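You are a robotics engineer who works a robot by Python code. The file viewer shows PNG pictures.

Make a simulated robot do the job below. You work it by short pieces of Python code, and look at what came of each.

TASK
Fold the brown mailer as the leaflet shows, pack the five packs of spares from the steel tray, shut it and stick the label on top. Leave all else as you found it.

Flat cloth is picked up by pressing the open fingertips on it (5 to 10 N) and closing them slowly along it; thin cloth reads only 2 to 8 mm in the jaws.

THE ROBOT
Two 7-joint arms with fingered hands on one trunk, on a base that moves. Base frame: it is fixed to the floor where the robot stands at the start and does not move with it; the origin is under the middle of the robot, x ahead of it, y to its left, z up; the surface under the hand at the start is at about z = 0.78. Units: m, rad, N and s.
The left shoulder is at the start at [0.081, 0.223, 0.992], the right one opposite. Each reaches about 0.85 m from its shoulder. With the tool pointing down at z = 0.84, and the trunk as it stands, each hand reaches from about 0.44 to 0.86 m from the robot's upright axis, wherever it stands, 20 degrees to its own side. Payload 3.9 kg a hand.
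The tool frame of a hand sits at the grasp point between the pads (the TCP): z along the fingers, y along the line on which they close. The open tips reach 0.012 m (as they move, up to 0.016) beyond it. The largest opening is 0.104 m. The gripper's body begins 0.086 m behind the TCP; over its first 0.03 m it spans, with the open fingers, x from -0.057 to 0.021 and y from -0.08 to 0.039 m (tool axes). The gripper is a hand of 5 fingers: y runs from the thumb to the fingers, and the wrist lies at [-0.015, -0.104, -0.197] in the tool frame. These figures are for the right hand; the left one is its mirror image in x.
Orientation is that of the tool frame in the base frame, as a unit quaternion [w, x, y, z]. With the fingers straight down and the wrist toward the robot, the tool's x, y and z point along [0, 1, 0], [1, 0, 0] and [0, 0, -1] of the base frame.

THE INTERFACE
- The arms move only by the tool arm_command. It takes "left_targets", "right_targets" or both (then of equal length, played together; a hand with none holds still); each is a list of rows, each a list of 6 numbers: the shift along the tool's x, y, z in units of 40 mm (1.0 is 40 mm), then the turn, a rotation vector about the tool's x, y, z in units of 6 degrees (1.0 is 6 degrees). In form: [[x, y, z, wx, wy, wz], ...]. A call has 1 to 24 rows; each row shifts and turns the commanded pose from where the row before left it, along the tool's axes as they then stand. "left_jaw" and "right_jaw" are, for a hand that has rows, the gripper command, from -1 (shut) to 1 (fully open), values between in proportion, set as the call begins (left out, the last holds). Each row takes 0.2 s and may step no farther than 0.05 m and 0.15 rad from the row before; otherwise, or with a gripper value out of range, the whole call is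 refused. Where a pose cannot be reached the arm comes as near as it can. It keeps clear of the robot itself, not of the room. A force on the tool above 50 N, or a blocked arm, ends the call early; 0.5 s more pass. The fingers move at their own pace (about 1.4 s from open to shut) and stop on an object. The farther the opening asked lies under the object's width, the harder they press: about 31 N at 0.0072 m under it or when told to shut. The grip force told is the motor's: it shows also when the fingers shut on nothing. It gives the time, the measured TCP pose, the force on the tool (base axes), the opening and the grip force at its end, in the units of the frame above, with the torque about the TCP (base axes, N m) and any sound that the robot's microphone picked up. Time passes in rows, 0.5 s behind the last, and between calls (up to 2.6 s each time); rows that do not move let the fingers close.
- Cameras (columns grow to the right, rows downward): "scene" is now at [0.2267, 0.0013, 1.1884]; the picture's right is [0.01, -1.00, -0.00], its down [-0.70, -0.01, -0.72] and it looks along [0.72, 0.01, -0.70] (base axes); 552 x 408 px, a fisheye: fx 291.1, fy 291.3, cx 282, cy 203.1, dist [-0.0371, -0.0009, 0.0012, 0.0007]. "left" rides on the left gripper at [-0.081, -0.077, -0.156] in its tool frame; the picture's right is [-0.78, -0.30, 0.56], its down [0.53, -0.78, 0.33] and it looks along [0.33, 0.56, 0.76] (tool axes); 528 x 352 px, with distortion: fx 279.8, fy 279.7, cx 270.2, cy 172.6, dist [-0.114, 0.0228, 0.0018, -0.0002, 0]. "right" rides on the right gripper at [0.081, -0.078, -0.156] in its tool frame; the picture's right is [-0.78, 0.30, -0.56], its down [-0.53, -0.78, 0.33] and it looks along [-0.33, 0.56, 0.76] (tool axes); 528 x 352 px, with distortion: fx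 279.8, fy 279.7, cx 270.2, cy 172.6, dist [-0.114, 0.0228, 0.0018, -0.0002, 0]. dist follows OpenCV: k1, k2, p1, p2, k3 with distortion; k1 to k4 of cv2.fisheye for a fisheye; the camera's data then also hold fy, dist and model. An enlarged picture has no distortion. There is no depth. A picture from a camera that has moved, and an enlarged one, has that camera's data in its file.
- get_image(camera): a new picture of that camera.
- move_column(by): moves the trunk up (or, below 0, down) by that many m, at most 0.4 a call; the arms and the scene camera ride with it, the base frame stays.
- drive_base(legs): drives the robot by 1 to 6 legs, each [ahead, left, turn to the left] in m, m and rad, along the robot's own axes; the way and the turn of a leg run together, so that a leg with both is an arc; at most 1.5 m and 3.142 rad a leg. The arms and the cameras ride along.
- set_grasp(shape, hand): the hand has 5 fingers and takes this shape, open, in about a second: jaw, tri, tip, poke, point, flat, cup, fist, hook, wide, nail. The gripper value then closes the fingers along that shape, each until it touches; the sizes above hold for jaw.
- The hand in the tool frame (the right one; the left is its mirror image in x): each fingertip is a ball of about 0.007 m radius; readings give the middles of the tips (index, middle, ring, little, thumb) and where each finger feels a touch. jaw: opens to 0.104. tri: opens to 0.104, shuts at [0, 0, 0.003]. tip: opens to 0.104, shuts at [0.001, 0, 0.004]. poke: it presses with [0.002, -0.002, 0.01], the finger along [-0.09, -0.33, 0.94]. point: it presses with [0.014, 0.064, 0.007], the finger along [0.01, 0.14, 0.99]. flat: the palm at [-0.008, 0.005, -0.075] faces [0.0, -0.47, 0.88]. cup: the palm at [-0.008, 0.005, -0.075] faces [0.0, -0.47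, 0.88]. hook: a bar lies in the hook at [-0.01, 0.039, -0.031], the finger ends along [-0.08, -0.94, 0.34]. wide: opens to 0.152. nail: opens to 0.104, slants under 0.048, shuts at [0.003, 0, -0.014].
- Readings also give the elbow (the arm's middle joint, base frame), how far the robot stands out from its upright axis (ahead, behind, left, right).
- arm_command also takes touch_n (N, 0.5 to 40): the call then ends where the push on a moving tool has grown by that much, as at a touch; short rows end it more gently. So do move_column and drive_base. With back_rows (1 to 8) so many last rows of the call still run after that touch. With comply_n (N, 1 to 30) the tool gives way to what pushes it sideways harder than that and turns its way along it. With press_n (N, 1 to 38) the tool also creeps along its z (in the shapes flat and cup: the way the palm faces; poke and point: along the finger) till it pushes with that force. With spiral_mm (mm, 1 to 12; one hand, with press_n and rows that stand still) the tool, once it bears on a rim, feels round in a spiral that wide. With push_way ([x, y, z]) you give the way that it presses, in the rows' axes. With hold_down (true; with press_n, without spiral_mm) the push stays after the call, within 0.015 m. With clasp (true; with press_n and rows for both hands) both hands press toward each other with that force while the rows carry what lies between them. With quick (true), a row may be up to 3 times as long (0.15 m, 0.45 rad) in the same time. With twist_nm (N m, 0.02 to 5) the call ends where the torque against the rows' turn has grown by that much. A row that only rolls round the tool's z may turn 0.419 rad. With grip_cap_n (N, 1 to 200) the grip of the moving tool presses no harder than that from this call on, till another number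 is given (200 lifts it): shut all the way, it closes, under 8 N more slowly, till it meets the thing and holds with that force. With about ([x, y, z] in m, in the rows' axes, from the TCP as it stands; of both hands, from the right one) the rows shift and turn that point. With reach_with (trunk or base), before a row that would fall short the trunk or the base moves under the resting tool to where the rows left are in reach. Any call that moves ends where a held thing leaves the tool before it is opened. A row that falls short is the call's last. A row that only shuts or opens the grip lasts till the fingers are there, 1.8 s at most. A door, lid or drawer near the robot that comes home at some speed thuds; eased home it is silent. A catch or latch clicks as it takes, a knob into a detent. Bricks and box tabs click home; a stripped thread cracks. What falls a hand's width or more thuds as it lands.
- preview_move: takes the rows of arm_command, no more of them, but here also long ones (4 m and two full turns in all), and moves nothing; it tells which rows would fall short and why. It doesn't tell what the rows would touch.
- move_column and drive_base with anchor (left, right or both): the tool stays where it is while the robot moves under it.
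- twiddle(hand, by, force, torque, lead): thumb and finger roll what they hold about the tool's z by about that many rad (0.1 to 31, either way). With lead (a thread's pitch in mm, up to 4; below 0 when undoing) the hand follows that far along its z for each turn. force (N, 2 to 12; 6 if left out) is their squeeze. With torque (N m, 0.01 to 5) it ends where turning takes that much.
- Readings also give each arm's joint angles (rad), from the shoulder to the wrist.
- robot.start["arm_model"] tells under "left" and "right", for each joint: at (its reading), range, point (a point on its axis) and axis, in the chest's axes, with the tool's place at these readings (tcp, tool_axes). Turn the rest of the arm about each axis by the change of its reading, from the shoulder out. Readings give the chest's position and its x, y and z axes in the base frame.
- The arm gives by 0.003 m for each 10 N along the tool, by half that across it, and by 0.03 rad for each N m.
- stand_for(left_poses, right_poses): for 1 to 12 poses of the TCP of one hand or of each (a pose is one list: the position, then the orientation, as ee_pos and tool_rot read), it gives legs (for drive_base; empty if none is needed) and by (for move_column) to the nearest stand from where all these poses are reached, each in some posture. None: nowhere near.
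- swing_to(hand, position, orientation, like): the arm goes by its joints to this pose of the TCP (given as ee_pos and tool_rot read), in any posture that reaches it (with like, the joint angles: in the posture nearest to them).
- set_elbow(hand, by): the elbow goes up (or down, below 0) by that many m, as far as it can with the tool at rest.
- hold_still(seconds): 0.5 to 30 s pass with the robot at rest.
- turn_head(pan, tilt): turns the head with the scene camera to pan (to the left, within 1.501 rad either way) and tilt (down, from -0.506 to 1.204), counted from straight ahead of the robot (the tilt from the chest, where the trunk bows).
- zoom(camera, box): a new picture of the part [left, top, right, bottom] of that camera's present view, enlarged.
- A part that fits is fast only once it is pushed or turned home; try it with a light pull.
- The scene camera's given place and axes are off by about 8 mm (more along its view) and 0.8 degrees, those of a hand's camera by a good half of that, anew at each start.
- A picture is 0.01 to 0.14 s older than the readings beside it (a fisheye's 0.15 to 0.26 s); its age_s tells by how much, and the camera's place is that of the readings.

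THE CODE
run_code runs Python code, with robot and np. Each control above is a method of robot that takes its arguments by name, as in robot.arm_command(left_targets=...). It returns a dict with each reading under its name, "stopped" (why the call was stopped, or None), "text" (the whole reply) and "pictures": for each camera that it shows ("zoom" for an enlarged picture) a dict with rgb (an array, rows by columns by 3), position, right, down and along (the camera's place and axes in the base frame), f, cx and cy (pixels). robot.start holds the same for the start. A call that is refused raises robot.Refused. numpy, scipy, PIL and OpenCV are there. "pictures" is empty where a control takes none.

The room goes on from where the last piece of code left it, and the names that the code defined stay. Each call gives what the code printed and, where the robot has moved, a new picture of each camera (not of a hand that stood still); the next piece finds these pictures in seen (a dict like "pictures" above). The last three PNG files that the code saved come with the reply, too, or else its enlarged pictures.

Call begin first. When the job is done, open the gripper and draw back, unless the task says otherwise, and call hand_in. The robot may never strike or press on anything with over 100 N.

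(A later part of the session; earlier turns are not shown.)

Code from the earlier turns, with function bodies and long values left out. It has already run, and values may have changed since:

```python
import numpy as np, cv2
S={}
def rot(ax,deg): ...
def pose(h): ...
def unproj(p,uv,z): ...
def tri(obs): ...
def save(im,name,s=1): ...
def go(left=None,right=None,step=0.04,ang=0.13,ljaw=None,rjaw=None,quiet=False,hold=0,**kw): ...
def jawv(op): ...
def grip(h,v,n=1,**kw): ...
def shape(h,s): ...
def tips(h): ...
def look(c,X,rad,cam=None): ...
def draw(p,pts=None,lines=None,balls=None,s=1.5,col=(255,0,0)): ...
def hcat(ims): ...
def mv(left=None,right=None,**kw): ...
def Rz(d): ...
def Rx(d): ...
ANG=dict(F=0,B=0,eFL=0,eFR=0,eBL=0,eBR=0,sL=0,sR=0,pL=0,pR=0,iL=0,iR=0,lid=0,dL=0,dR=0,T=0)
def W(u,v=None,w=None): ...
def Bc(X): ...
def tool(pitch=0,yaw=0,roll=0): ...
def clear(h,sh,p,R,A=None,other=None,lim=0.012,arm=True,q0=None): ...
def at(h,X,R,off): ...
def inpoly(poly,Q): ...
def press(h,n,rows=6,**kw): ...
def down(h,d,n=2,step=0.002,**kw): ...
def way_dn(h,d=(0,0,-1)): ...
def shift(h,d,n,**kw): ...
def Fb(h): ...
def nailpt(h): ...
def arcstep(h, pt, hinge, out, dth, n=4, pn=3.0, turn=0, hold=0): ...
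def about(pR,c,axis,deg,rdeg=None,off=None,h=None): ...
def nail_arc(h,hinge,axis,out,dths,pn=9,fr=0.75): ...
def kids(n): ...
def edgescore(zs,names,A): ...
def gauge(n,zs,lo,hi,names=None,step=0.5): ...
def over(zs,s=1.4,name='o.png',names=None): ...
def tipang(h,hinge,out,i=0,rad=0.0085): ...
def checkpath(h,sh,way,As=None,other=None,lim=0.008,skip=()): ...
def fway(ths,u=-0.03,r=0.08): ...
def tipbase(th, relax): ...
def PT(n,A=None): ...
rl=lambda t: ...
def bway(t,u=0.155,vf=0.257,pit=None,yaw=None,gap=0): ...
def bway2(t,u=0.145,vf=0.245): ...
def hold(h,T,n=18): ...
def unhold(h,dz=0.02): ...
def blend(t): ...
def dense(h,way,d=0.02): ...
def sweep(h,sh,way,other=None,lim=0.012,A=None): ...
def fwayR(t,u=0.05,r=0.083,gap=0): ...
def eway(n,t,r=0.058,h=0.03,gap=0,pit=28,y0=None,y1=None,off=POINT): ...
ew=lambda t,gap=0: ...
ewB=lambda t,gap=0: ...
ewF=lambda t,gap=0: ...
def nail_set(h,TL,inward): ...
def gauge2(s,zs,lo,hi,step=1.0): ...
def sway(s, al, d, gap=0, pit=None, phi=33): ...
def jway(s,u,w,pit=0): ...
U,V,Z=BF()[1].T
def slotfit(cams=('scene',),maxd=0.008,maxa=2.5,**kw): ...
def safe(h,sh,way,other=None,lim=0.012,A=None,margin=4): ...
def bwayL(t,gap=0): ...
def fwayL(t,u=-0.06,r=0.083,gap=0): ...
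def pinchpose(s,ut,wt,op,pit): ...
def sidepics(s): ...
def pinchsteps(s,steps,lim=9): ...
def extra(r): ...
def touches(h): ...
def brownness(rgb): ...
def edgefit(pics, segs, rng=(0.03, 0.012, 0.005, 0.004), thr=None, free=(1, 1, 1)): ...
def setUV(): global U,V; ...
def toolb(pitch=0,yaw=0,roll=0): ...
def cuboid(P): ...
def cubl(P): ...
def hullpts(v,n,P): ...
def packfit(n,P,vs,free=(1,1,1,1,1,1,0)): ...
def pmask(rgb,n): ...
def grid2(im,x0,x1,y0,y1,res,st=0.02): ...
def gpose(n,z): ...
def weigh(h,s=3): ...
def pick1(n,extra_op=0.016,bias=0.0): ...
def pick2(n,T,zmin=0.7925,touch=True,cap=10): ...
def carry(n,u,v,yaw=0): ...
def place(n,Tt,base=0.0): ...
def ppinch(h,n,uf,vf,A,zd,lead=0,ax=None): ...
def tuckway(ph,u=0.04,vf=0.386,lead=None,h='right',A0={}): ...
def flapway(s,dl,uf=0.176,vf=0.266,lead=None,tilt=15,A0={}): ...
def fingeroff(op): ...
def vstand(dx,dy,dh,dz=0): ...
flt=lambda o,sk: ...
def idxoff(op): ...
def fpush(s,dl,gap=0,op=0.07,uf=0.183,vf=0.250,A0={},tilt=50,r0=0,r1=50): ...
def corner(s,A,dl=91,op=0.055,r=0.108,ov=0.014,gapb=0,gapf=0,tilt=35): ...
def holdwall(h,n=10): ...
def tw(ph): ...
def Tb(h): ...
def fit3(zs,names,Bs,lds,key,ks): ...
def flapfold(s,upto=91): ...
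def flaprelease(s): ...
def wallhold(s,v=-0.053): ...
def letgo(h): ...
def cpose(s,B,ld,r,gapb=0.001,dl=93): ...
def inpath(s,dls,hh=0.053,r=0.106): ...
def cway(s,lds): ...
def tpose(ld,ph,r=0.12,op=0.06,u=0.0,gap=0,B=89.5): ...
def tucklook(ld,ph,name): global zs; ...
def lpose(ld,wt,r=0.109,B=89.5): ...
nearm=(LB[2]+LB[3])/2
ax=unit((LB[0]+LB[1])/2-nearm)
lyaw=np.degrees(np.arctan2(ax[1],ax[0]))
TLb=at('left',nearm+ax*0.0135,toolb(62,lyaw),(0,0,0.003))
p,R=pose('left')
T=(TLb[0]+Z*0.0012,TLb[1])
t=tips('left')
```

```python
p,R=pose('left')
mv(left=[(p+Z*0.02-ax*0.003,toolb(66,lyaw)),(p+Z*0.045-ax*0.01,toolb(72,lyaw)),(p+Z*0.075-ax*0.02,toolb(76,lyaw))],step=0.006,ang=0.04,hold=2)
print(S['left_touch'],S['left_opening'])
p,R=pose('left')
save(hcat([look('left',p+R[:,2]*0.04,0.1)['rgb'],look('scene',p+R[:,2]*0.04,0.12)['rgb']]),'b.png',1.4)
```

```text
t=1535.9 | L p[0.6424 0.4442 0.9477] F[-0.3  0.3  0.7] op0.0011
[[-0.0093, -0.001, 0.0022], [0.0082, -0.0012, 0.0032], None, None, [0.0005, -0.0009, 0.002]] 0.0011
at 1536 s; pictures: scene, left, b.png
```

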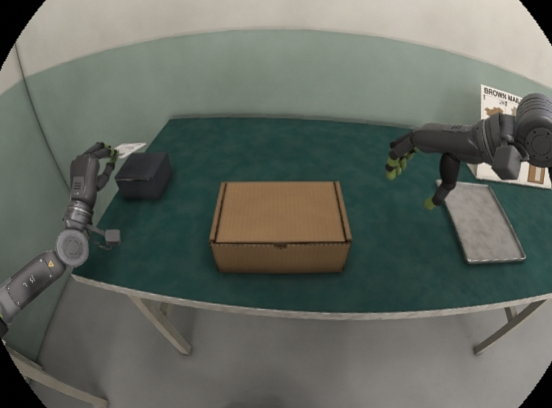

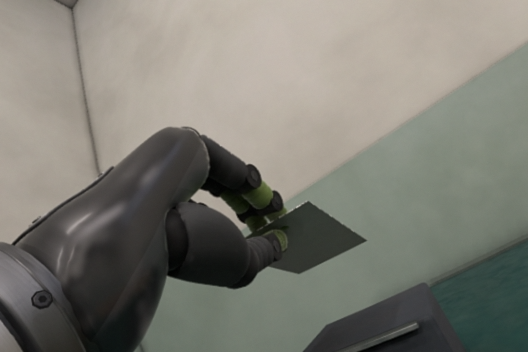

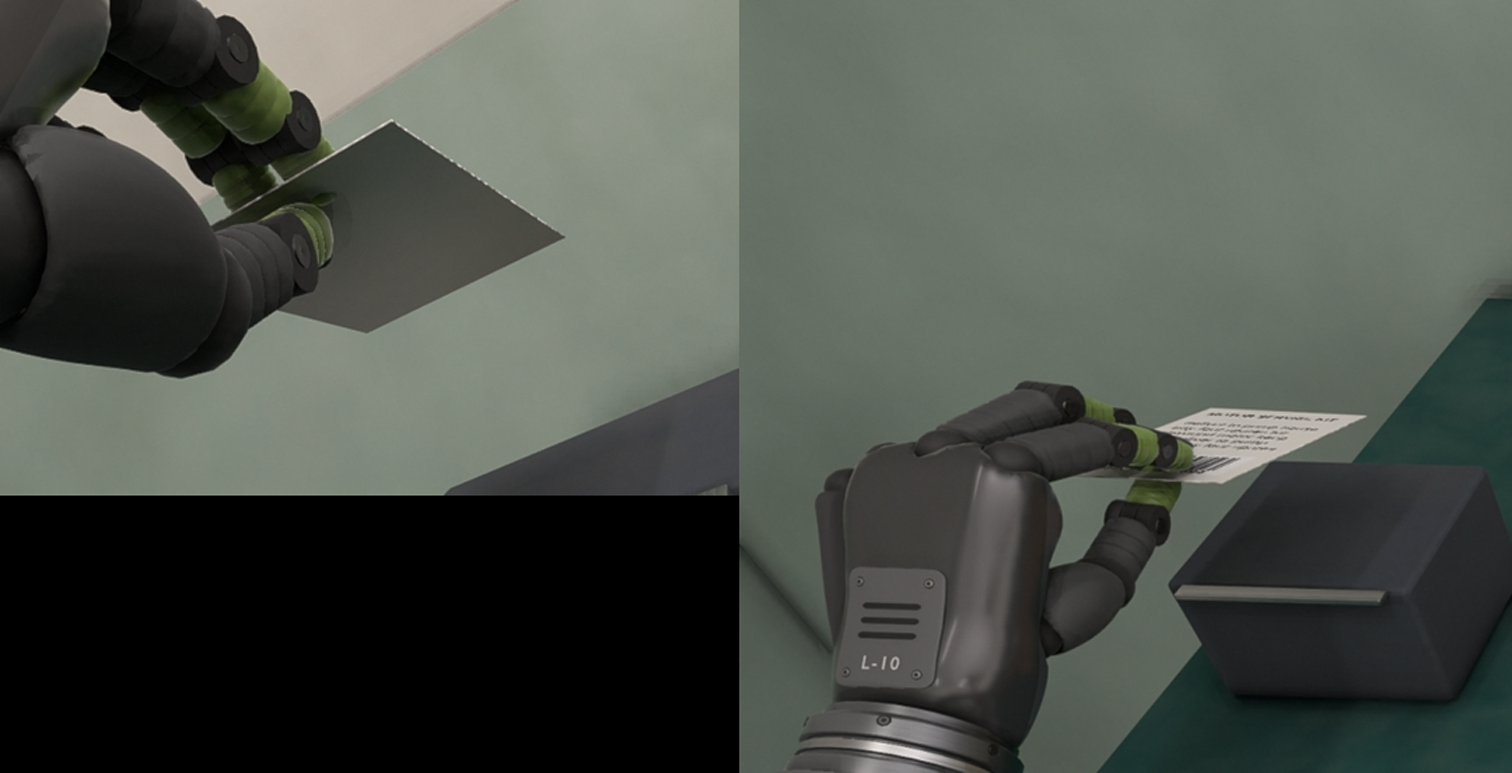

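```python
def lab_pose(pit,dw=0,u=0.0198,v=0.0):
    tl=np.radians(90-pit); far=W(u,v+0.0572,0.0975+dw); R=tool(pit,0)
    return at('left',far-R[:,2]*0.102,R,(0,0,0.003))
PIN=(W(0.0198,0.045,0.109),tool(0,90))
keep={k:S[k] for k in ('chest position','chest axes')}; b0=np.array(S['robot x, y, heading'])
for back,right in ((0,0),(0,0.1),(0.06,0.1),(0.06,0.16)):
    S['chest position']=list(np.array(keep['chest position'])-V*back+U*right)
    try:
        for pit in (72,78):
            T=lab_pose(pit); o,q=clear('left','tip0',*T,A=ANG,lim=0.02,other=('tip20',*PIN)); print(back,right,pit,o,np.round(q,2))
        T=(T[0]-V*0.05,T[1]); o,q=clear('left','tip20',*T,A=ANG,lim=0.02); print('  out',o.get('IK'),np.round(q,2))
        o,q=clear('right','tip20',*PIN,A=ANG,lim=0.002); print('  pin',o,np.round(q,2))
    finally: S.update(keep)
```

```text
0 0 72 {'F:thumbbase': 19.0, 'F:thumb': 16.8, 'lid:thumb': 17.0, 'T:thumb': 18.2} [ 0.96  0.28 -1.37  2.09 -1.05 -1.52  1.27]
0 0 78 {'F:thumbbase': 9.2, 'F:thumb': 2.2, 'lid:thumbbase': 19.6, 'lid:thumb': 3.6, 'T:thumbbase': 18.6, 'T:thumb': 4.8} [ 0.9   0.29 -1.39  2.03 -1.23 -1.46  1.36]
  out None [ 0.83  0.28 -1.45  2.14 -1.32 -1.53  1.27]
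  pin {} [ 1.75  0.31 -1.3   1.08  1.9  -1.35 -0.83]
0 0.1 72 {'F:thumbbase': 19.0, 'F:thumb': 16.8, 'lid:thumb': 17.0, 'T:thumb': 18.2} [ 0.91  0.62 -1.3   2.29 -1.01 -1.43  1.38]
0 0.1 78 {'F:thumbbase': 9.2, 'F:thumb': 2.2, 'lid:thumbbase': 19.6, 'lid:thumb': 3.6, 'T:thumbbase': 18.6, 'T:thumb': 4.8} [ 0.85  0.62 -1.32  2.22 -1.2  -1.39  1.48]
  out None [ 0.77  0.63 -1.38  2.34 -1.3  -1.46  1.4 ]
  pin {} [ 1.77  0.04 -1.31  0.87  1.85 -1.3  -0.78]
0.06 0.1 72 {'F:thumbbase': 19.0, 'F:thumb': 16.8, 'lid:thumb': 17.0, 'T:thumb': 18.2} [ 0.99  0.6  -1.24  2.12 -0.92 -1.32  1.47]
0.06 0.1 78 {'F:thumbbase': 9.2, 'F:thumb': 2.2, 'lid:thumbbase': 19.6, 'lid:thumb': 3.6, 'T:thumbbase': 18.6, 'T:thumb': 4.8} [ 0.93  0.59 -1.26  2.05 -1.12 -1.29  1.57]
  out None [ 0.86  0.62 -1.31  2.19 -1.18 -1.37  1.5 ]
  pin {'IK': 0.017} [ 1.86 -0.31 -1.29  0.06  1.93 -1.45 -1.24]
0.06 0.16 72 {'F:thumbbase': 19.0, 'F:thumb': 16.8, 'lid:thumb': 17.0, 'T:thumb': 18.2} [ 0.96  0.79 -1.2   2.18 -0.9  -1.24  1.57]
0.06 0.16 78 {'F:thumbbase': 9.2, 'F:thumb': 2.2, 'lid:thumbbase': 19.6, 'lid:thumb': 3.6, 'T:thumbbase': 18.6, 'T:thumb': 4.8} [ 0.9   0.78 -1.22  2.11 -1.11 -1.23  1.69]
  out None [ 0.83  0.82 -1.26  2.26 -1.17 -1.32  1.63]
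  pin {'IK': 0.039} [ 1.85 -0.37 -1.26  0.06  1.89 -1.38 -1.16]
at 1536 s; pictures: none, as the robot has not moved
```

```python
T=lab_pose(75,dw=0.025); p,R=pose('left')
way=[(np.array([0.58,0.33,0.965]),toolb(76,3)),(T[0]+Z*0.02,T[1]),T]
print(sweep('left','tip0',way,other=('jaw60',*pose('right'))))
shape('right','tri'); grip('right',jawv(0.02),6)
mv(left=way,step=0.015,ang=0.05,hold=1); go(left=T,quiet=True)
mv(right=(W(0.10,0.06,0.175),tool(8,85)),hold=2,step=0.025)
print(S['left_opening'],S['left_touch'])
zs=[look('scene',W(0.01,0,0.11),0.15),look('right',W(0.01,0,0.11),0.17),look('left',W(0.02,0,0.11),0.12)]
save(hcat([z['rgb'] for z in zs]),'a.png',1.5)
```

```text
sweep left {}
{}
t=1536.8 | R p[ 0.5414 -0.1316  0.9834] F[-0.2  0.2 -1. ] op0.0981
t=1539.8 | R p[ 0.5414 -0.1316  0.9834] F[0.4 0.3 0.1] op0.0195
t=1547.2 | L p[0.5399 0.0513 0.9326] F[ 0.  -0.8 -0.2] op0.0012
t=1550.7 | R p[ 0.6516 -0.0182  0.9591] F[0.4 0.1 0.2] op0.0195
0.0001 [[-0.0089, -0.0011, 0.0037], [0.0089, -0.001, 0.0033], None, None, [-0.0001, -0.0019, 0.0035]]
at 1551 s; pictures: scene, right, left
```

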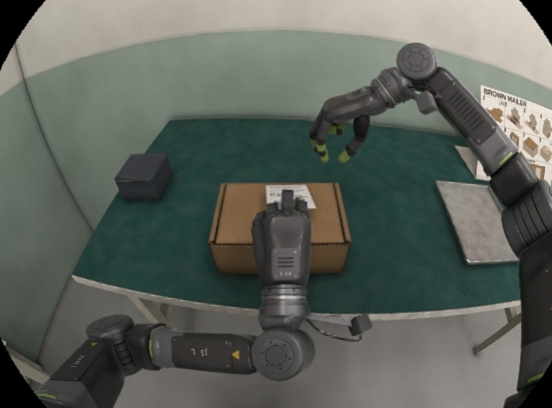

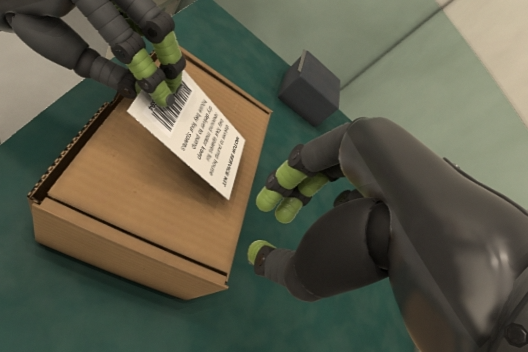

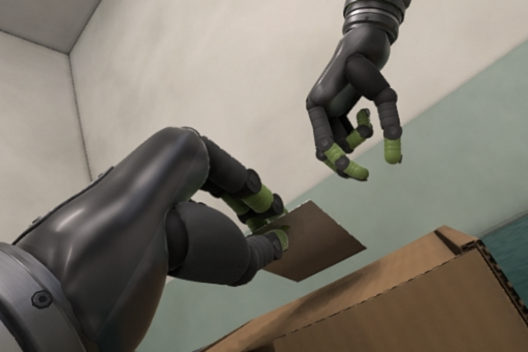

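View /workdir/runs/start0/a.png

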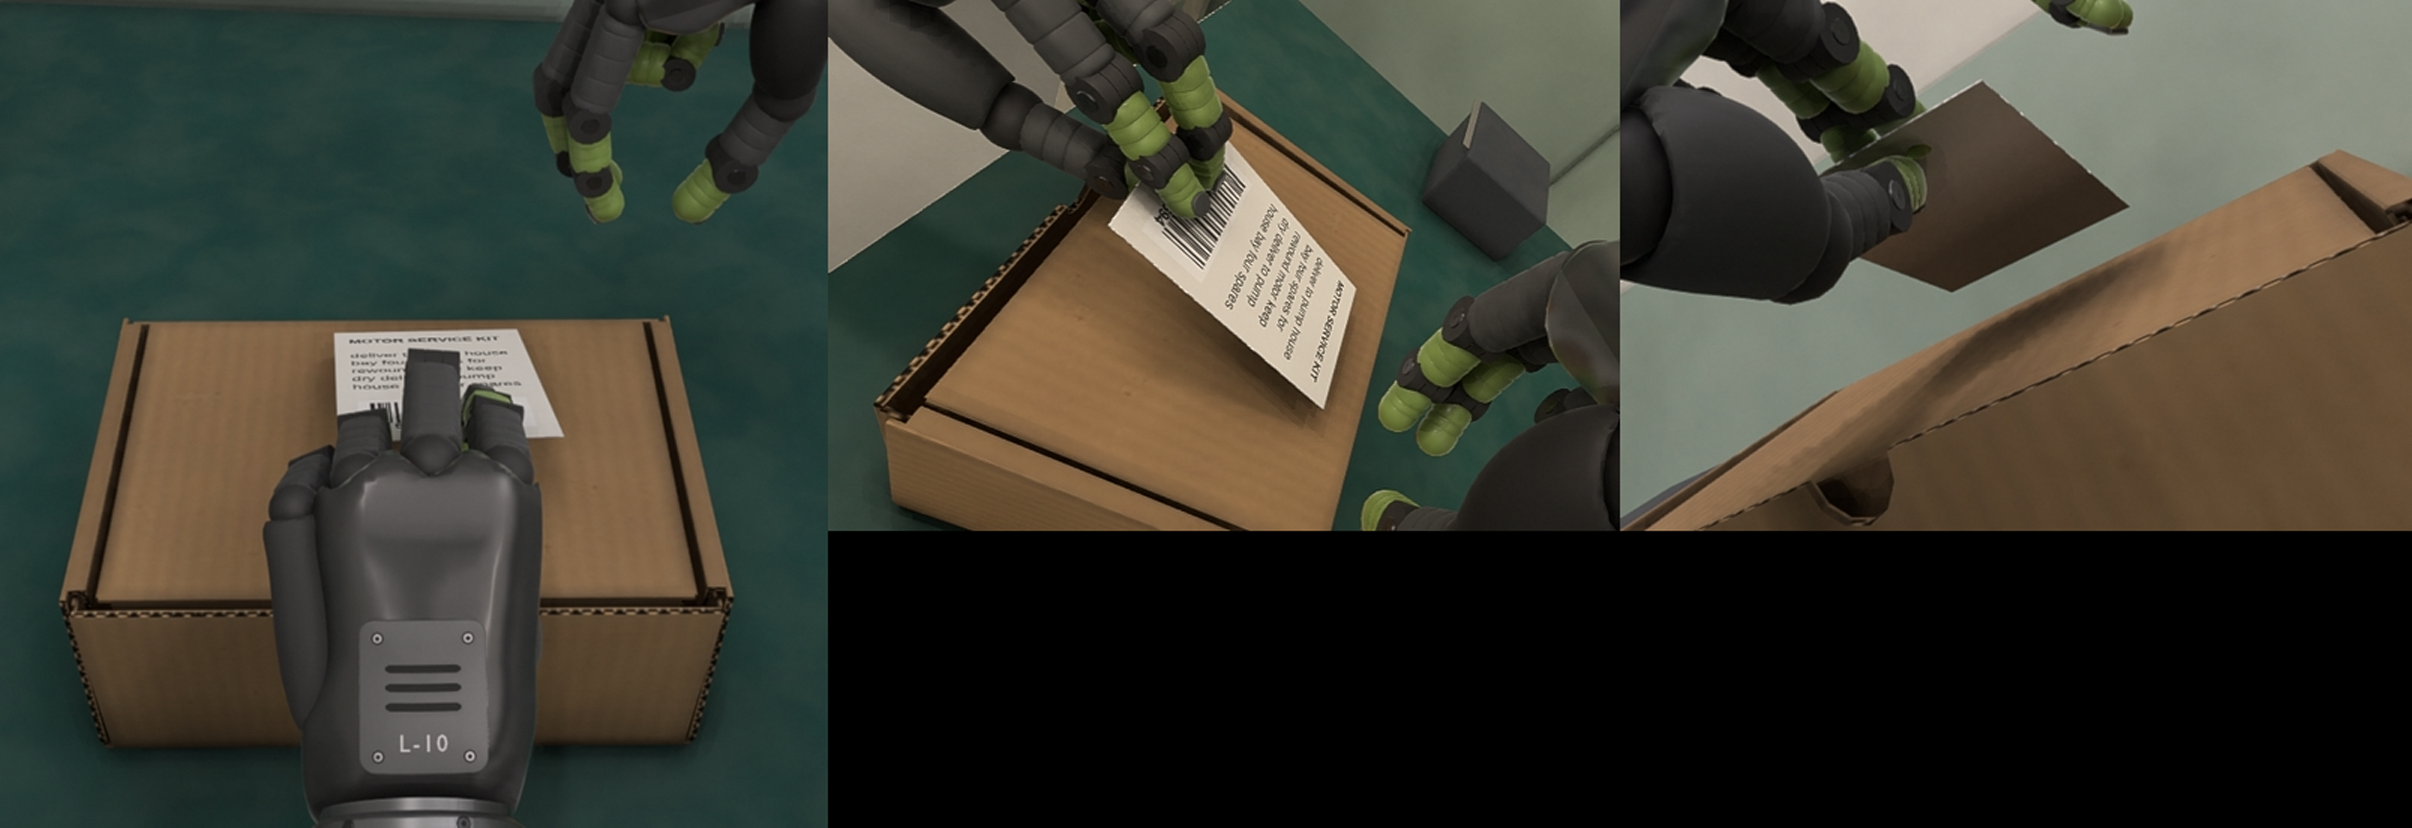

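```python
pts={'FL':[(334,333),(1356-828,289),(1952-1620,291)],'FR':[(517,329),(1323-828,409),(2129-1620,206)],'NR':[(564,436),(1108-828,225),(1982-1620,81)]}
Lc={}
for k,v in pts.items():
    X,e=tri([(zs[i],np.array(v[i])/1.5) for i in range(3)]); Lc[k]=X; print(k,Bc(X),np.round(np.array(e)*1000,1))
print('lid FR',Bc(tri([(zs[0],np.array([697,597])/1.5),(zs[1],np.array([930-828,399])/1.5)])[0]))
for nm,uv in dict(FL=(97,600),FR=(697,597),BL=(149,324),BR=(643,321)).items(): print(nm,Bc(unproj(zs[0],np.array(uv)/1.5,0.783+0.096)))
for nm,uv in dict(oFL=(60,601),oFR=(734,596),oBL=(125,318),oBR=(667,315)).items(): print(nm,Bc(unproj(zs[0],np.array(uv)/1.5,0.783+0.096)))
e1=Bc(Lc['FR']).ravel()-Bc(Lc['FL']).ravel(); e2=Bc(Lc['FR']).ravel()-Bc(Lc['NR']).ravel()
print(e1,e2,np.linalg.norm(e1),np.linalg.norm(e2),'yaw',np.degrees(np.arctan2(e1[1],e1[0])),np.degrees(np.arctan2(-e2[0],e2[1])),'roll',np.degrees(np.arctan2(e1[2],e1[0])),'tilt',np.degrees(np.arctan2(-e2[2],e2[1])))
print(Bc(tips('left')[[0,1,4]]))
```

```text
FL [-0.0226  0.0502  0.1104] [0.7 0.5 0.6]
FR [0.0533 0.0529 0.109 ] [0.6 0.3 0.4]
NR [ 0.0587 -0.0527  0.152 ] [0.2 0.3 0.2]
lid FR [ 0.1089 -0.072   0.0893]
FL [[-0.1038 -0.0768  0.096 ]]
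FR [[ 0.1079 -0.078   0.096 ]]
BL [[-0.1048  0.074   0.096 ]]
BR [[0.1098 0.0734 0.096 ]]
oFL [[-0.1168 -0.0771  0.096 ]]
oFR [[ 0.121  -0.0777  0.096 ]]
oBL [[-0.1158  0.0782  0.096 ]]
oBR [[0.1209 0.0773 0.096 ]]
[ 0.0759  0.0027 -0.0014] [-0.0054  0.1057 -0.043 ] 0.07596914982188652 0.11421653979751706 yaw 2.064903111637038 2.9215614998569555 roll -1.044435853884545 tilt 22.122555692143244
[[ 0.029  -0.0396  0.154 ]
 [ 0.0101 -0.0386  0.1535]
 [ 0.0187 -0.0442  0.1428]]
at 1551 s; pictures: none, as the robot has not moved
```

```python
p,R=pose('left'); farm=(Lc['FL']+Lc['FR'])/2; tgt=W(0.021,0.0572,0.100); Q=Rz(-2.4)@rot(V,-1.0)
T1=(tgt+Q@(p-farm),Q@R)
mv(left=T1,step=0.004,ang=0.02,hold=1); go(left=T1,quiet=True,hold=1); print(pose('left')[0]-T1[0])
zs=[look('scene',W(0.01,0,0.11),0.15),look('right',W(0.01,0,0.11),0.17),look('left',W(0.02,0,0.11),0.12)]
def labrect(w=0.097,u=0.021): return W(np.array([(u-0.0383,0.0572,w),(u+0.0383,0.0572,w),(u+0.0383,-0.0572,w-0.003),(u-0.0383,-0.0572,w-0.003),(u-0.0383,0.0572,w)]))
save(hcat([draw(z,lines=[labrect()],s=1.5) for z in zs]),'b.png')
```

```text
t=1551.7 | L p[0.5446 0.0505 0.9238] F[ 0.1 -0.1 -0.3] op0.0001
[ 0.0007  0.0009 -0.0008]
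at 1553 s; pictures: scene, left
```

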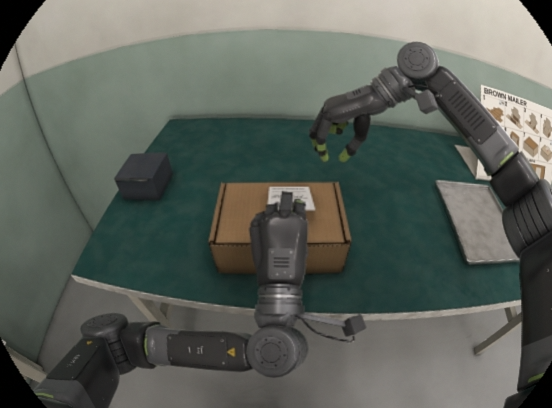

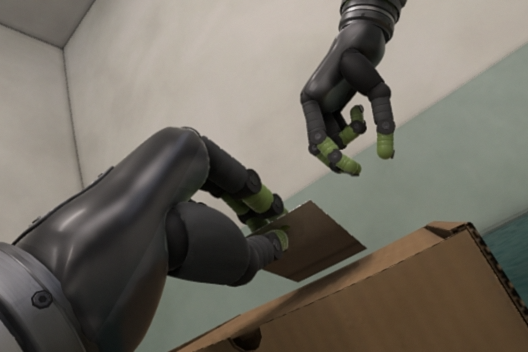

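View /workdir/runs/start0/b.png

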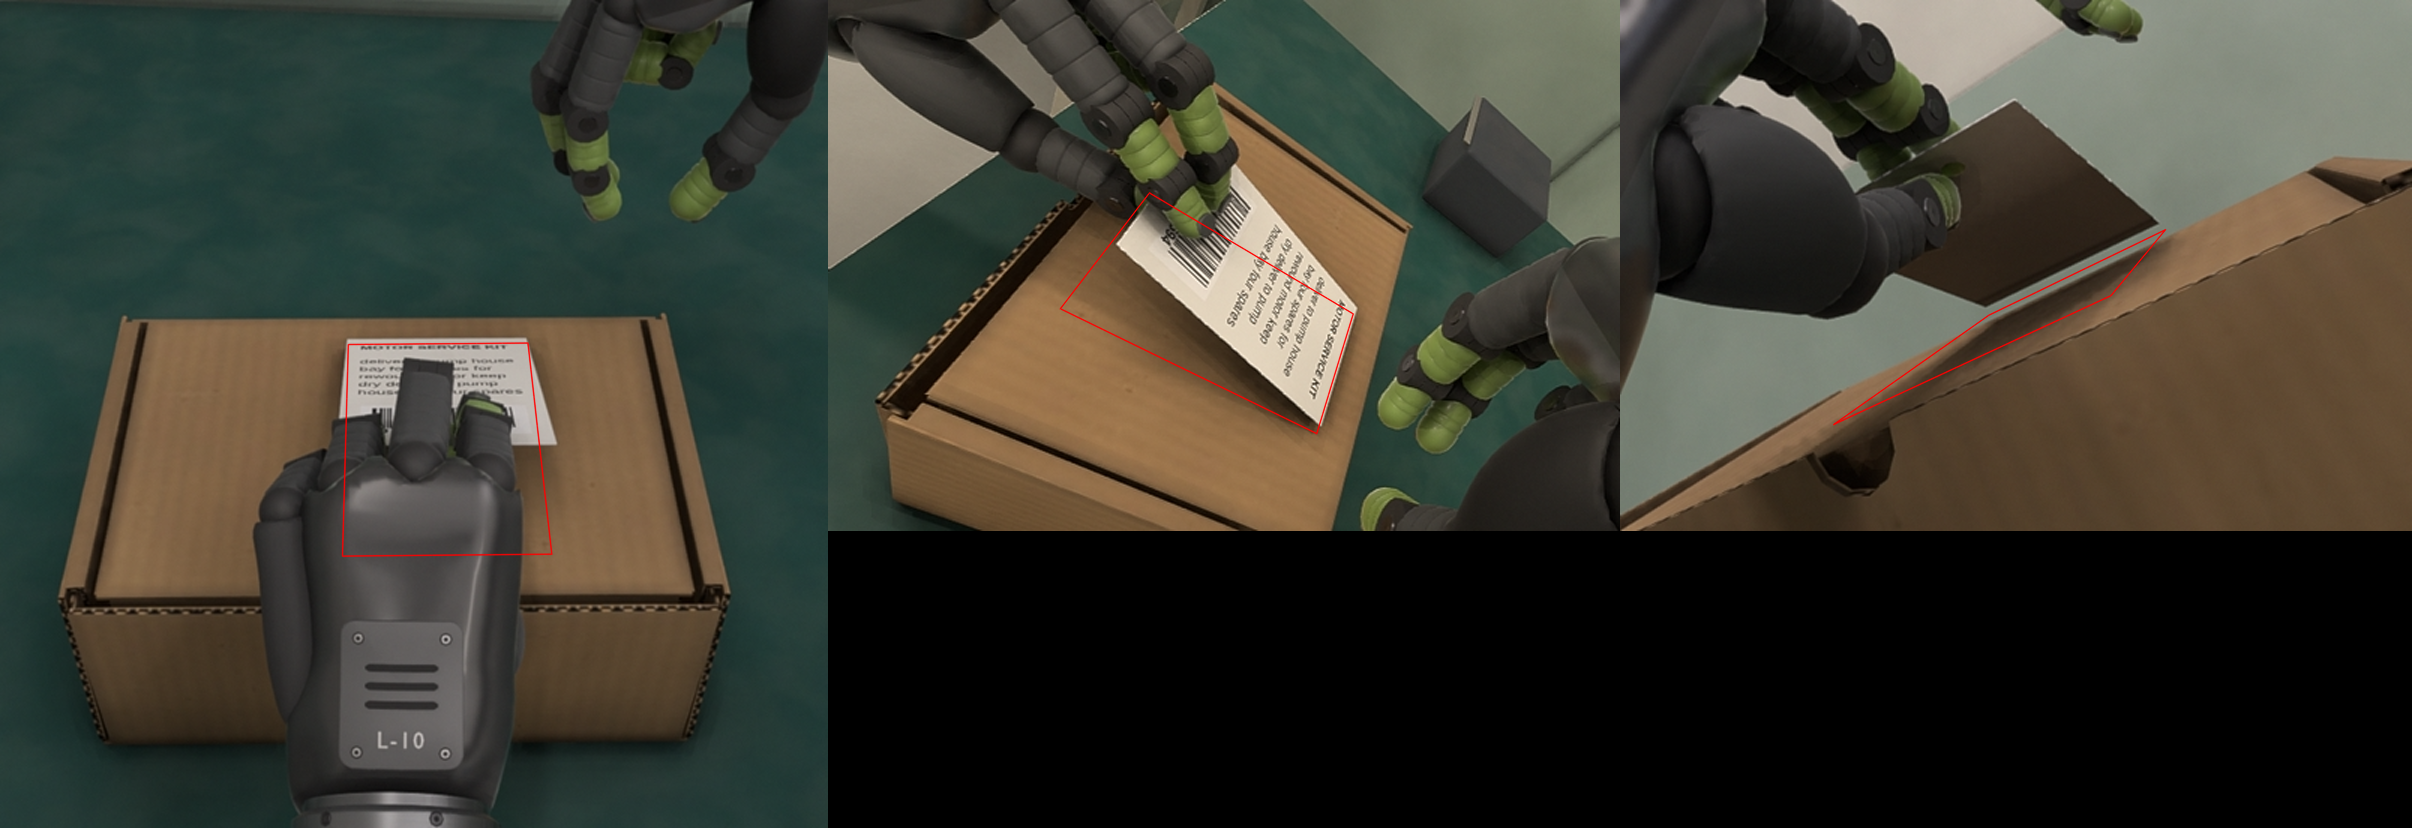

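```python
shape('right','tip'); grip('right',jawv(0.03),6)
t=Bc(tips('left')); pm=(t[0]+t[1])/4+t[4]/2; print(pm); Ld=np.hypot(0.0572-pm[1],pm[2]-0.100)
def pinch_at(w): return np.array([pm[0],0.0572-np.sqrt(Ld**2-(w-0.096)**2),w])
p,R=pose('left'); way=[(T1[0]+W(pinch_at(w))-W(pm),T1[1]) for w in (0.134,0.130,0.126,0.122)]
print(clear('left','tip0',*way[-1],A=ANG,lim=0.015)[0])
go(left=way,step=0.002,hold=1); print(Bc(tips('left')[[0,1,4]]),Fb('left'))
PIN=(W(0.021,0.046,0.110),tool(1.3,90))
safe('right','tip30',[(PIN[0]+Z*0.03,PIN[1]),(PIN[0]+Z*0.008,PIN[1])],other=('tip0',*pose('left')))
mv(right=[(PIN[0]+Z*0.03,PIN[1]),(PIN[0]+Z*0.01,PIN[1])],step=0.015,quiet=True,hold=1); go(right=(PIN[0]+Z*0.006,PIN[1]),quiet=True)
print(Bc(tips('right')[[0,4]]))
zs=[look('scene',W(0.01,0,0.11),0.15),look('right',W(0.02,0,0.11),0.1),look('left',W(0.02,0,0.11),0.12)]
save(hcat([draw(z,lines=[labrect()],s=1.5) for z in zs]),'a.png')
```

```text
t=1553.5 | R p[ 0.6508 -0.0185  0.9578] F[ 0.8 -0.1 -0.2] op0.1004
t=1556.0 | R p[ 0.6508 -0.0185  0.9577] F[-0.5  1.  -1.2] op0.0309
[ 0.0196 -0.0349  0.1377]
{'F:thumbbase': 12.6, 'F:thumb': 10.0, 'lid:thumb': 10.7, 'T:thumb': 11.8}
t=1558.5 | L p[0.5414 0.0505 0.9083] F[-0.5 -0.2  0.4] op0.0001
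[[ 0.0301 -0.0383  0.1287]
 [ 0.0112 -0.0366  0.1278]
 [ 0.0203 -0.0416  0.1173]] [ 0.1528 -0.5164  0.4   ]
sweep right {}
[[-0.0004  0.0466  0.1124]
 [ 0.0439  0.0468  0.1127]]
at 1561 s; pictures: scene, right, left
```

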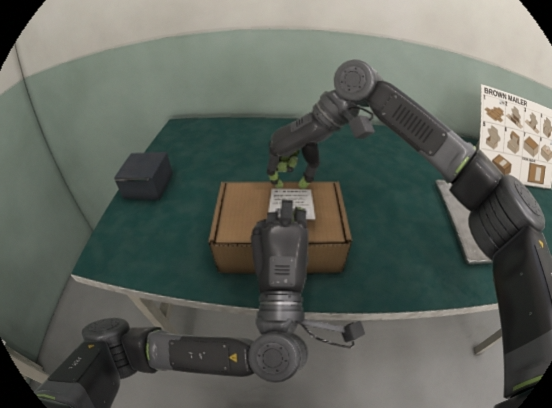

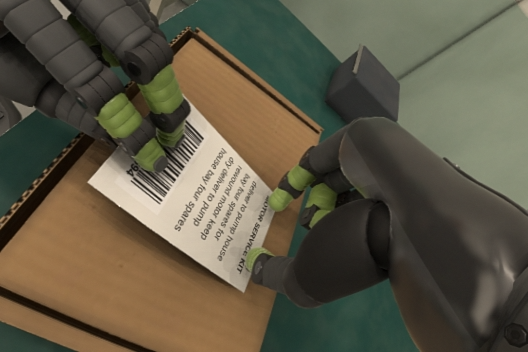

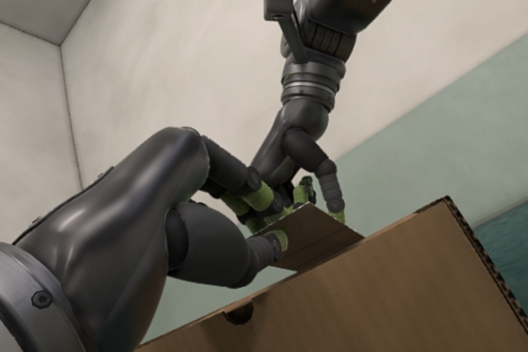

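View /workdir/runs/start0/a.png

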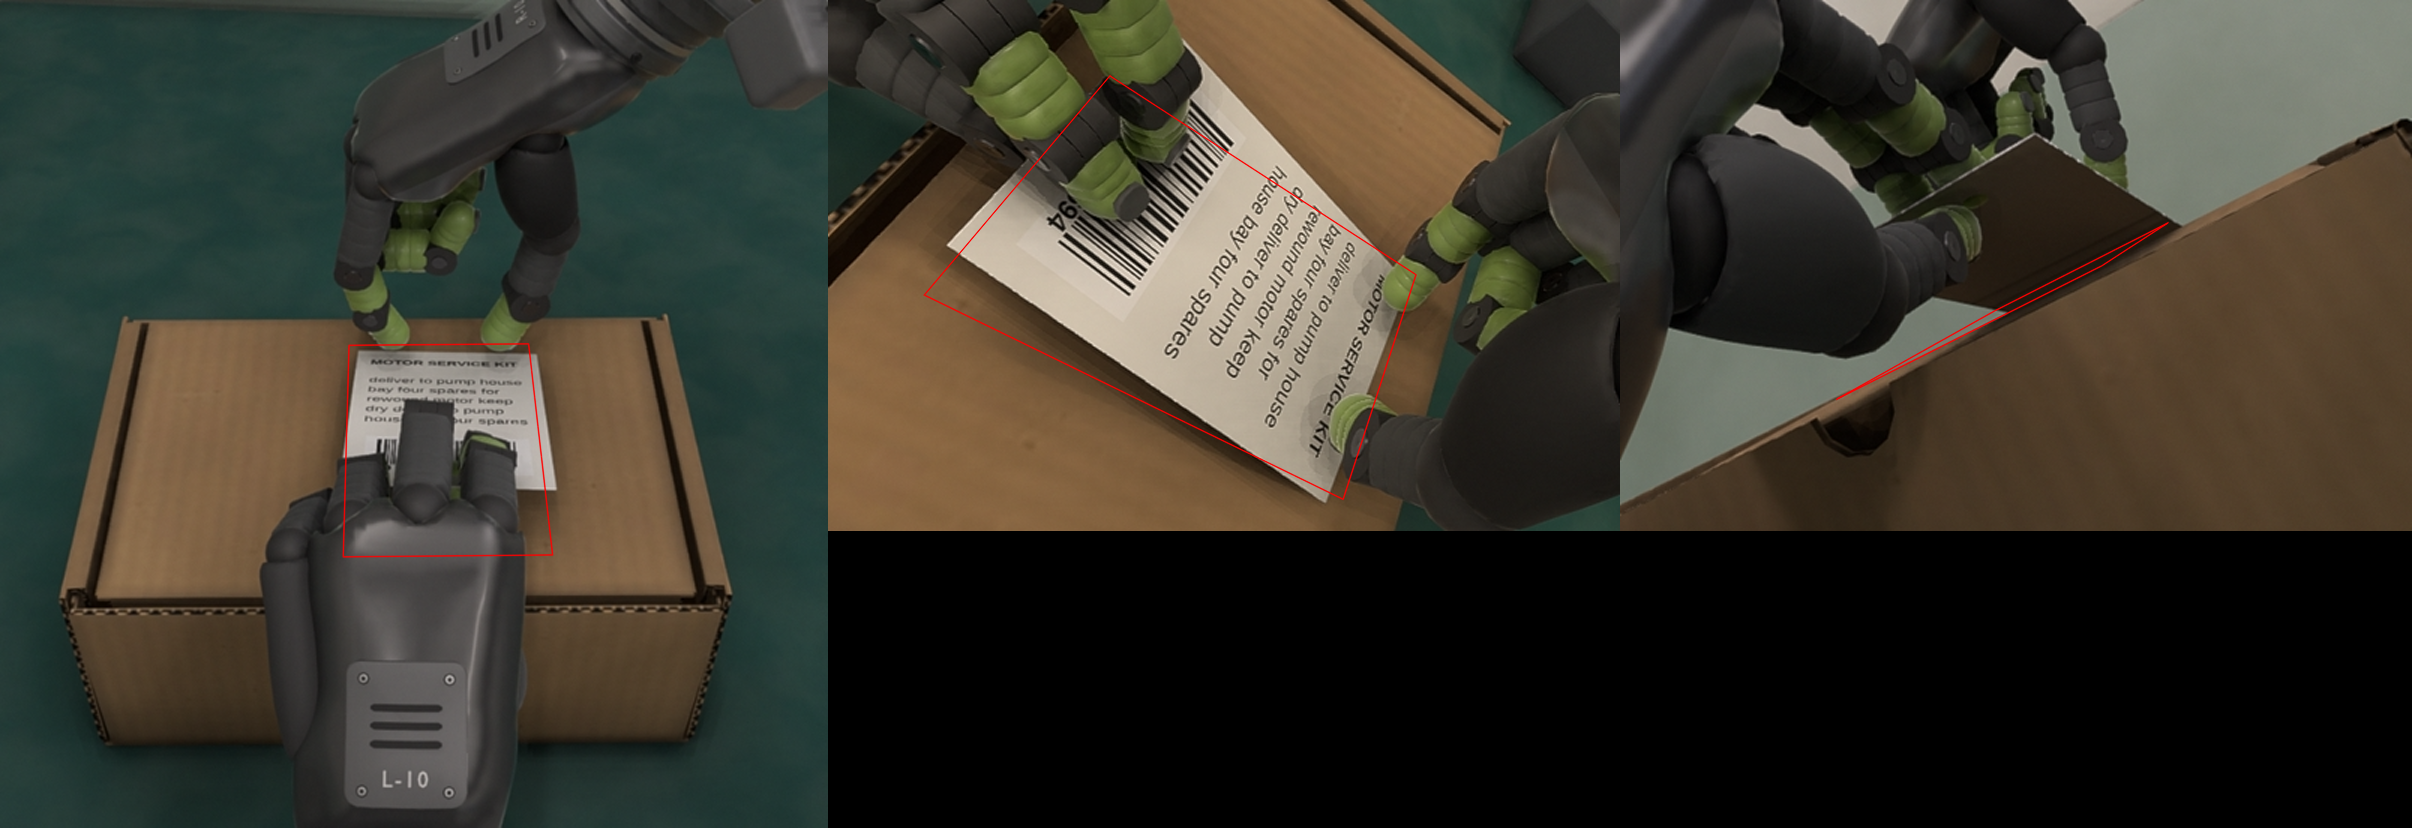

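```python
def labmeas(zs):
    out={}
    z=zs[0]; hsv=cv2.cvtColor(np.ascontiguousarray(z['rgb']),cv2.COLOR_RGB2HSV); m=((hsv[...,1]<50)&(hsv[...,2]>150)).astype(np.uint8)
    k,lab,st,_=cv2.connectedComponentsWithStats(m); ys,xs=np.nonzero(lab==1+st[1:,4].argmax())
    return np.array([[xs[i],ys[i]] for i in (np.argmin(xs+ys),np.argmax(xs-ys),np.argmax(xs+ys*0.5))])
c=labmeas(zs); print(c*1.5)
print(Bc(unproj(zs[0],c[:2],0.783+0.096)))
print(Bc(tri([(zs[0],c[1]),(zs[1],np.array([1326-828,502])/1.5)])[0]),Bc(tri([(zs[0],c[2]),(zs[1],np.array([947-828,245])/1.5)])[0]))
p,R=pose('left'); t=tips('left'); pmw=(t[0]+t[1])/4+t[4]/2; Q=Rz(2.5)
T2=(pmw+Q@(p-pmw)+V*0.003,Q@R)
go(left=[(T2[0]+Z*0.002,T2[1]),T2],step=0.001,ang=0.015,hold=1)
zs=[look('scene',W(0.01,0,0.11),0.15),look('right',W(0.02,0,0.11),0.1)]
c=labmeas(zs); print(Bc(unproj(zs[0],c[:2],0.783+0.096)))
save(hcat([draw(z,lines=[labrect()],s=1.5) for z in zs]),'b.png')
```

```text
[[358.5 358.5]
 [534.  355.5]
 [555.  489. ]]
[[-0.0129  0.0492  0.096 ]
 [ 0.0613  0.0502  0.096 ]]
[0.0615 0.0546 0.0926] [ 0.0577 -0.055   0.1268]
t=1563.7 | L p[0.5438 0.0494 0.9081] F[-0.3  1.1 -0.2] op0.0001
[[-0.0167  0.0483  0.096 ]
 [ 0.0584  0.0455  0.096 ]]
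at 1564 s; pictures: scene, b.png
```

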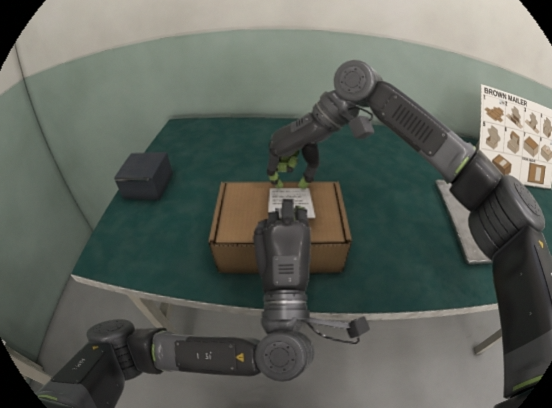

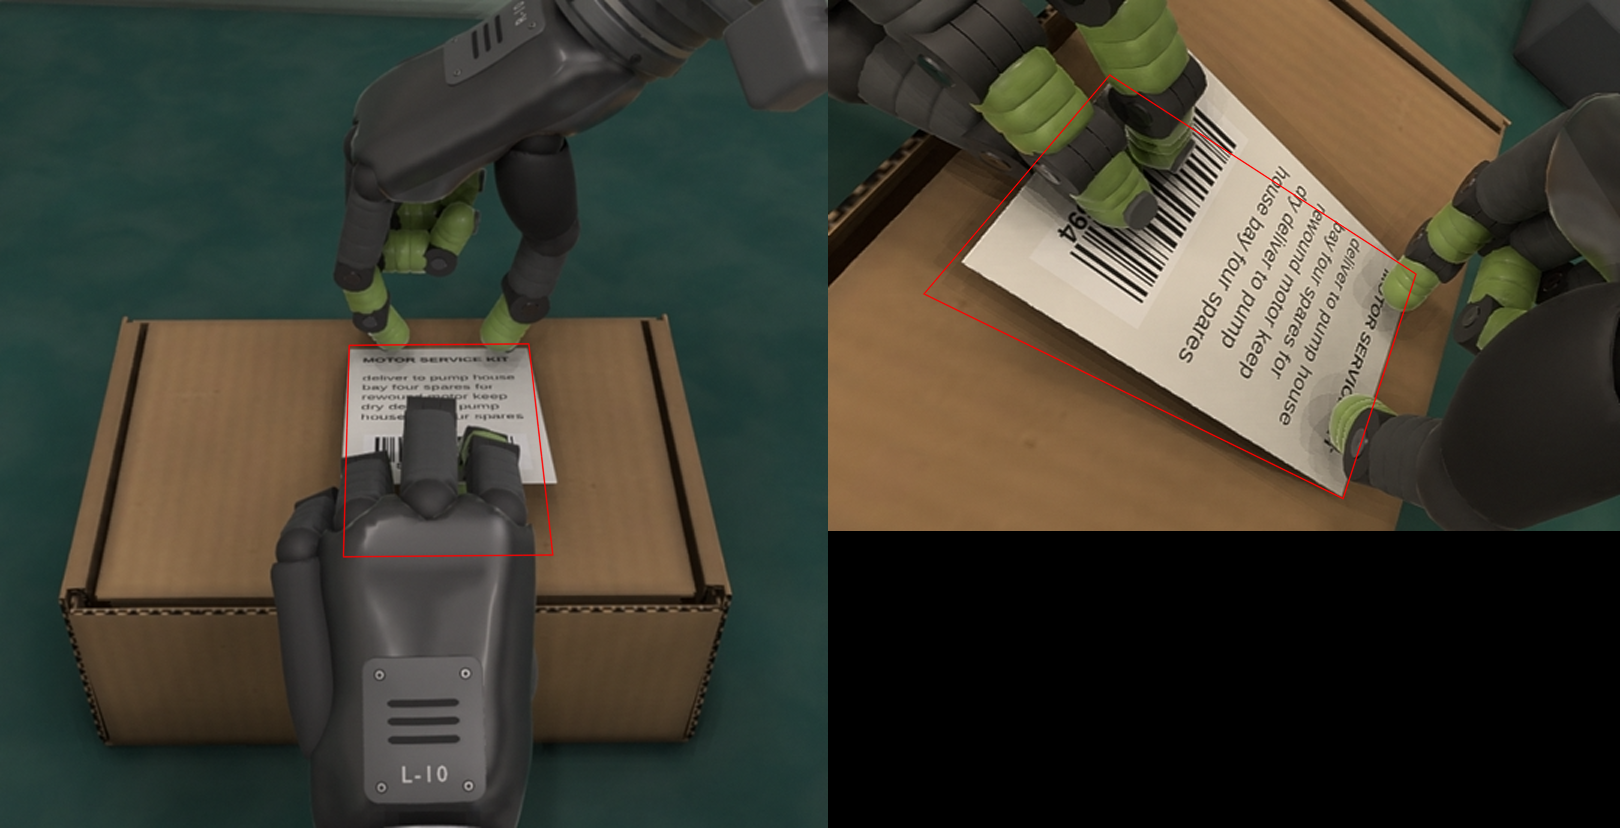

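```python
down('right',0.010,n=2.5,step=0.0015); print(Bc(tips('right')[[0,4]]))
press('right',4,rows=8,hold_down=True,push_way=way_dn('right')); print(Bc(tips('right')[[0,4]]),S['right_touch'])
grip('left',jawv(0.010),4); print(Bc(tips('left')[[0,1,4]]),Fb('left'))
a=look('right',W(0.02,0,0.11),0.1)
shift('left',-V*0.024,8,hold=1); print(Bc(tips('left')[[0,1,4]]),Fb('left'),Fb('right'))
zs=[a,look('scene',W(0.01,0,0.11),0.15),look('right',W(0.02,0,0.11),0.1)]
save(hcat([draw(z,lines=[labrect()],s=1.4) for z in zs]),'a.png')
```

```text
t=1565.4 | R p[0.6297 0.0579 0.8957] F[ 0.9 -1.1  2.2] op0.0300 STOP:stopped in row 6 (right hand): the force on the tool changed by as much as was asked; the commanded pose now lies on the row's line, as far along as the tool got
   off right 0.0061 m 0.0 deg
[[-0.0004  0.0463  0.1084]
 [ 0.0439  0.0465  0.1087]]
t=1567.2 | R p[0.6296 0.0571 0.8961] F[0.5 0.2 2.8] op0.0306
[[0.0004 0.0462 0.1088]
 [0.0447 0.0464 0.1091]] [None, None, None, None, [0.0029, -0.0263, 0.012]]
t=1569.2 | L p[0.5436 0.0494 0.9081] F[-0.5  0.1 -0.9] op0.0091
[[ 0.0295 -0.0345  0.1316]
 [ 0.0119 -0.0343  0.1324]
 [ 0.0222 -0.0418  0.1111]] [-0.1459 -0.4886 -0.9   ]
t=1571.4 | L p[0.5205 0.0458 0.9082] F[-1.1 -0.9 -0.2] op0.0095
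[[ 0.0324 -0.0572  0.1347]
 [ 0.0138 -0.0574  0.1346]
 [ 0.023  -0.0637  0.1127]] [ 0.7942 -1.1786 -0.2   ] [ 1.086  -0.2015  0.6   ]
at 1571 s; pictures: scene, right, left
```

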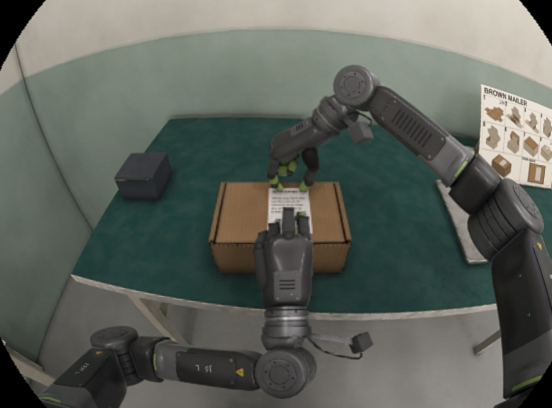

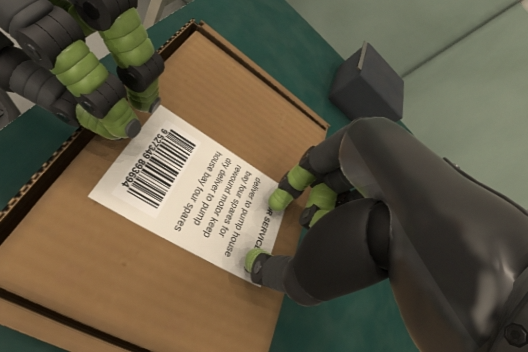

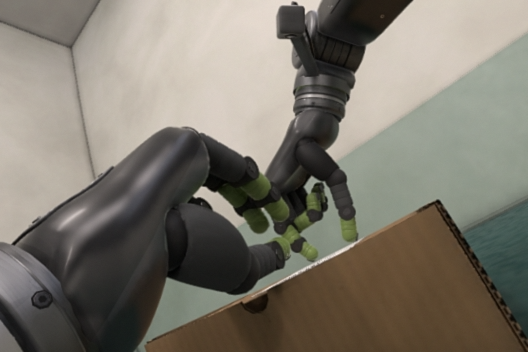

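View /workdir/runs/start0/a.png

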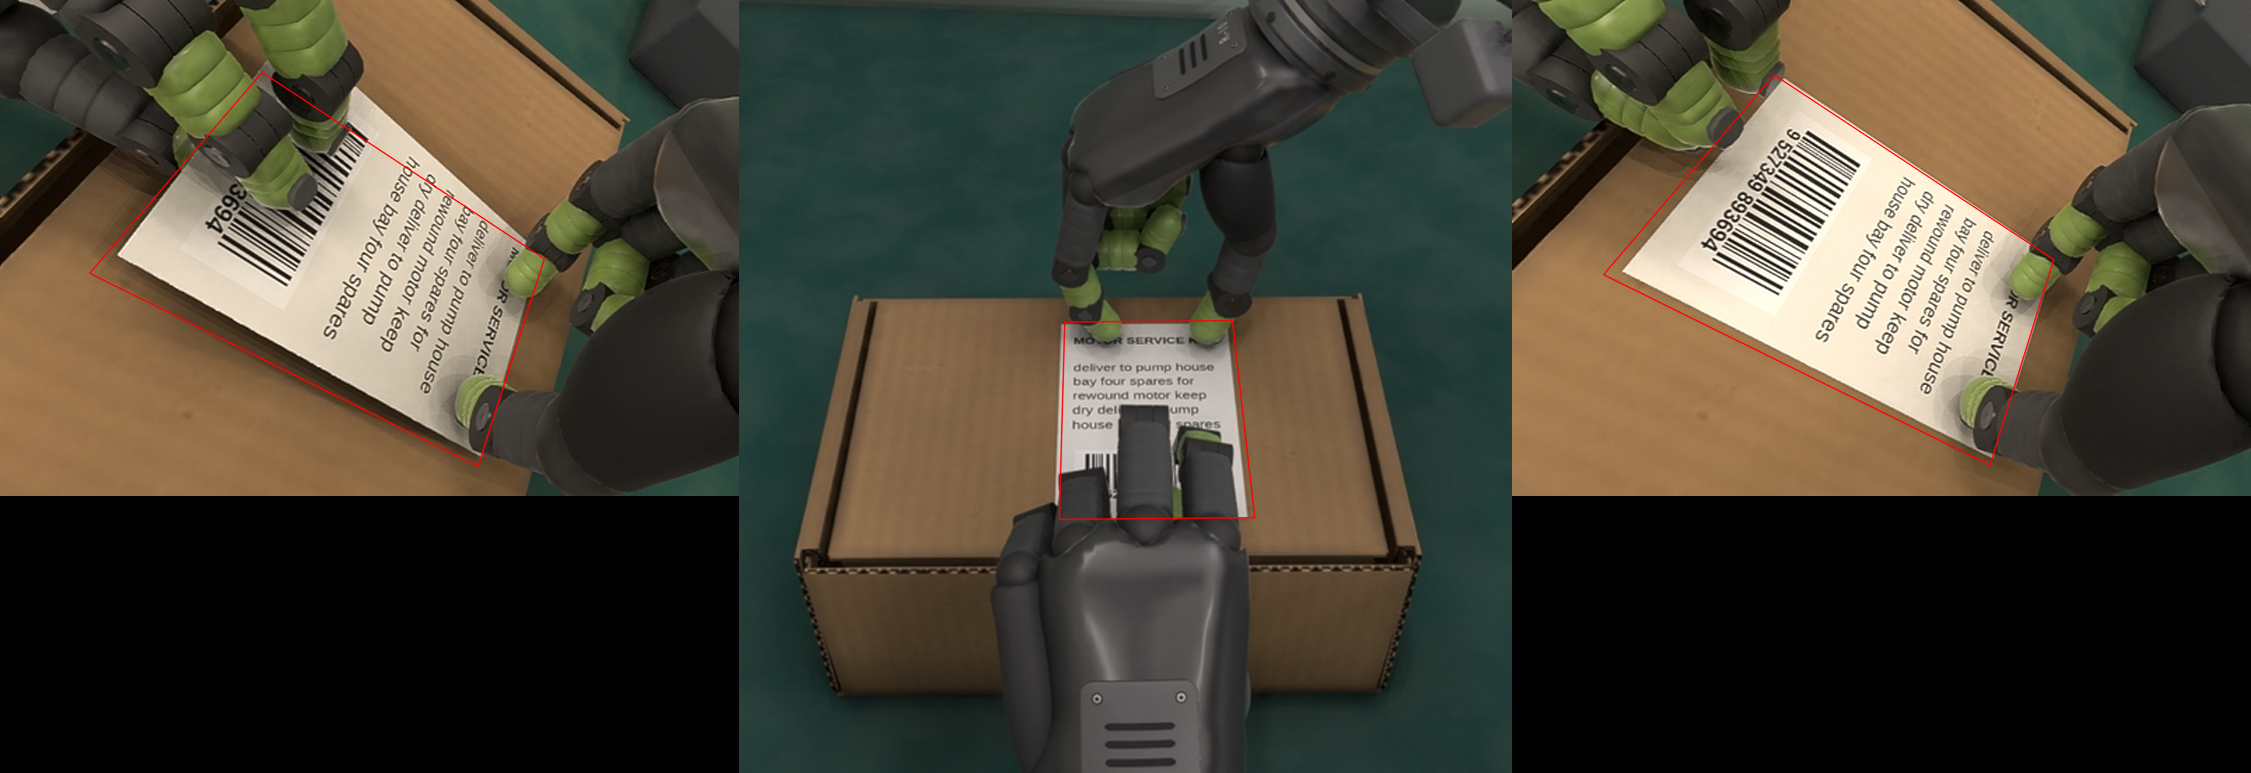

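```python
p,R=pose('left')
mv(left=[(p+Z*0.02-V*0.005,R),(W(-0.10,-0.08,0.16),tool(70,-30)),(W(-0.19,-0.04,0.15),tool(62,-65))],step=0.02,quiet=True,hold=1)
a=look('left',W(0,0,0.095),0.15)['rgb']
r=press('right',8,rows=12,push_way=way_dn('right')); print(Bc(tips('right')[[0,4]]),S['right_touch'])
b=look('left',W(0,0,0.095),0.15)['rgb']
save(hcat([a,b,look('scene',W(0.0,0,0.09),0.15)['rgb']]),'b.png',1.4)
```

```text
t=1579.1 | R p[0.63   0.059  0.8884] F[ 0.3 -1.2  8.7] op0.0286
[[-0.002   0.0476  0.1018]
 [ 0.0429  0.0469  0.1015]] [None, None, None, None, [0.001, -0.0258, 0.0119]]
at 1579 s; pictures: scene, left
```

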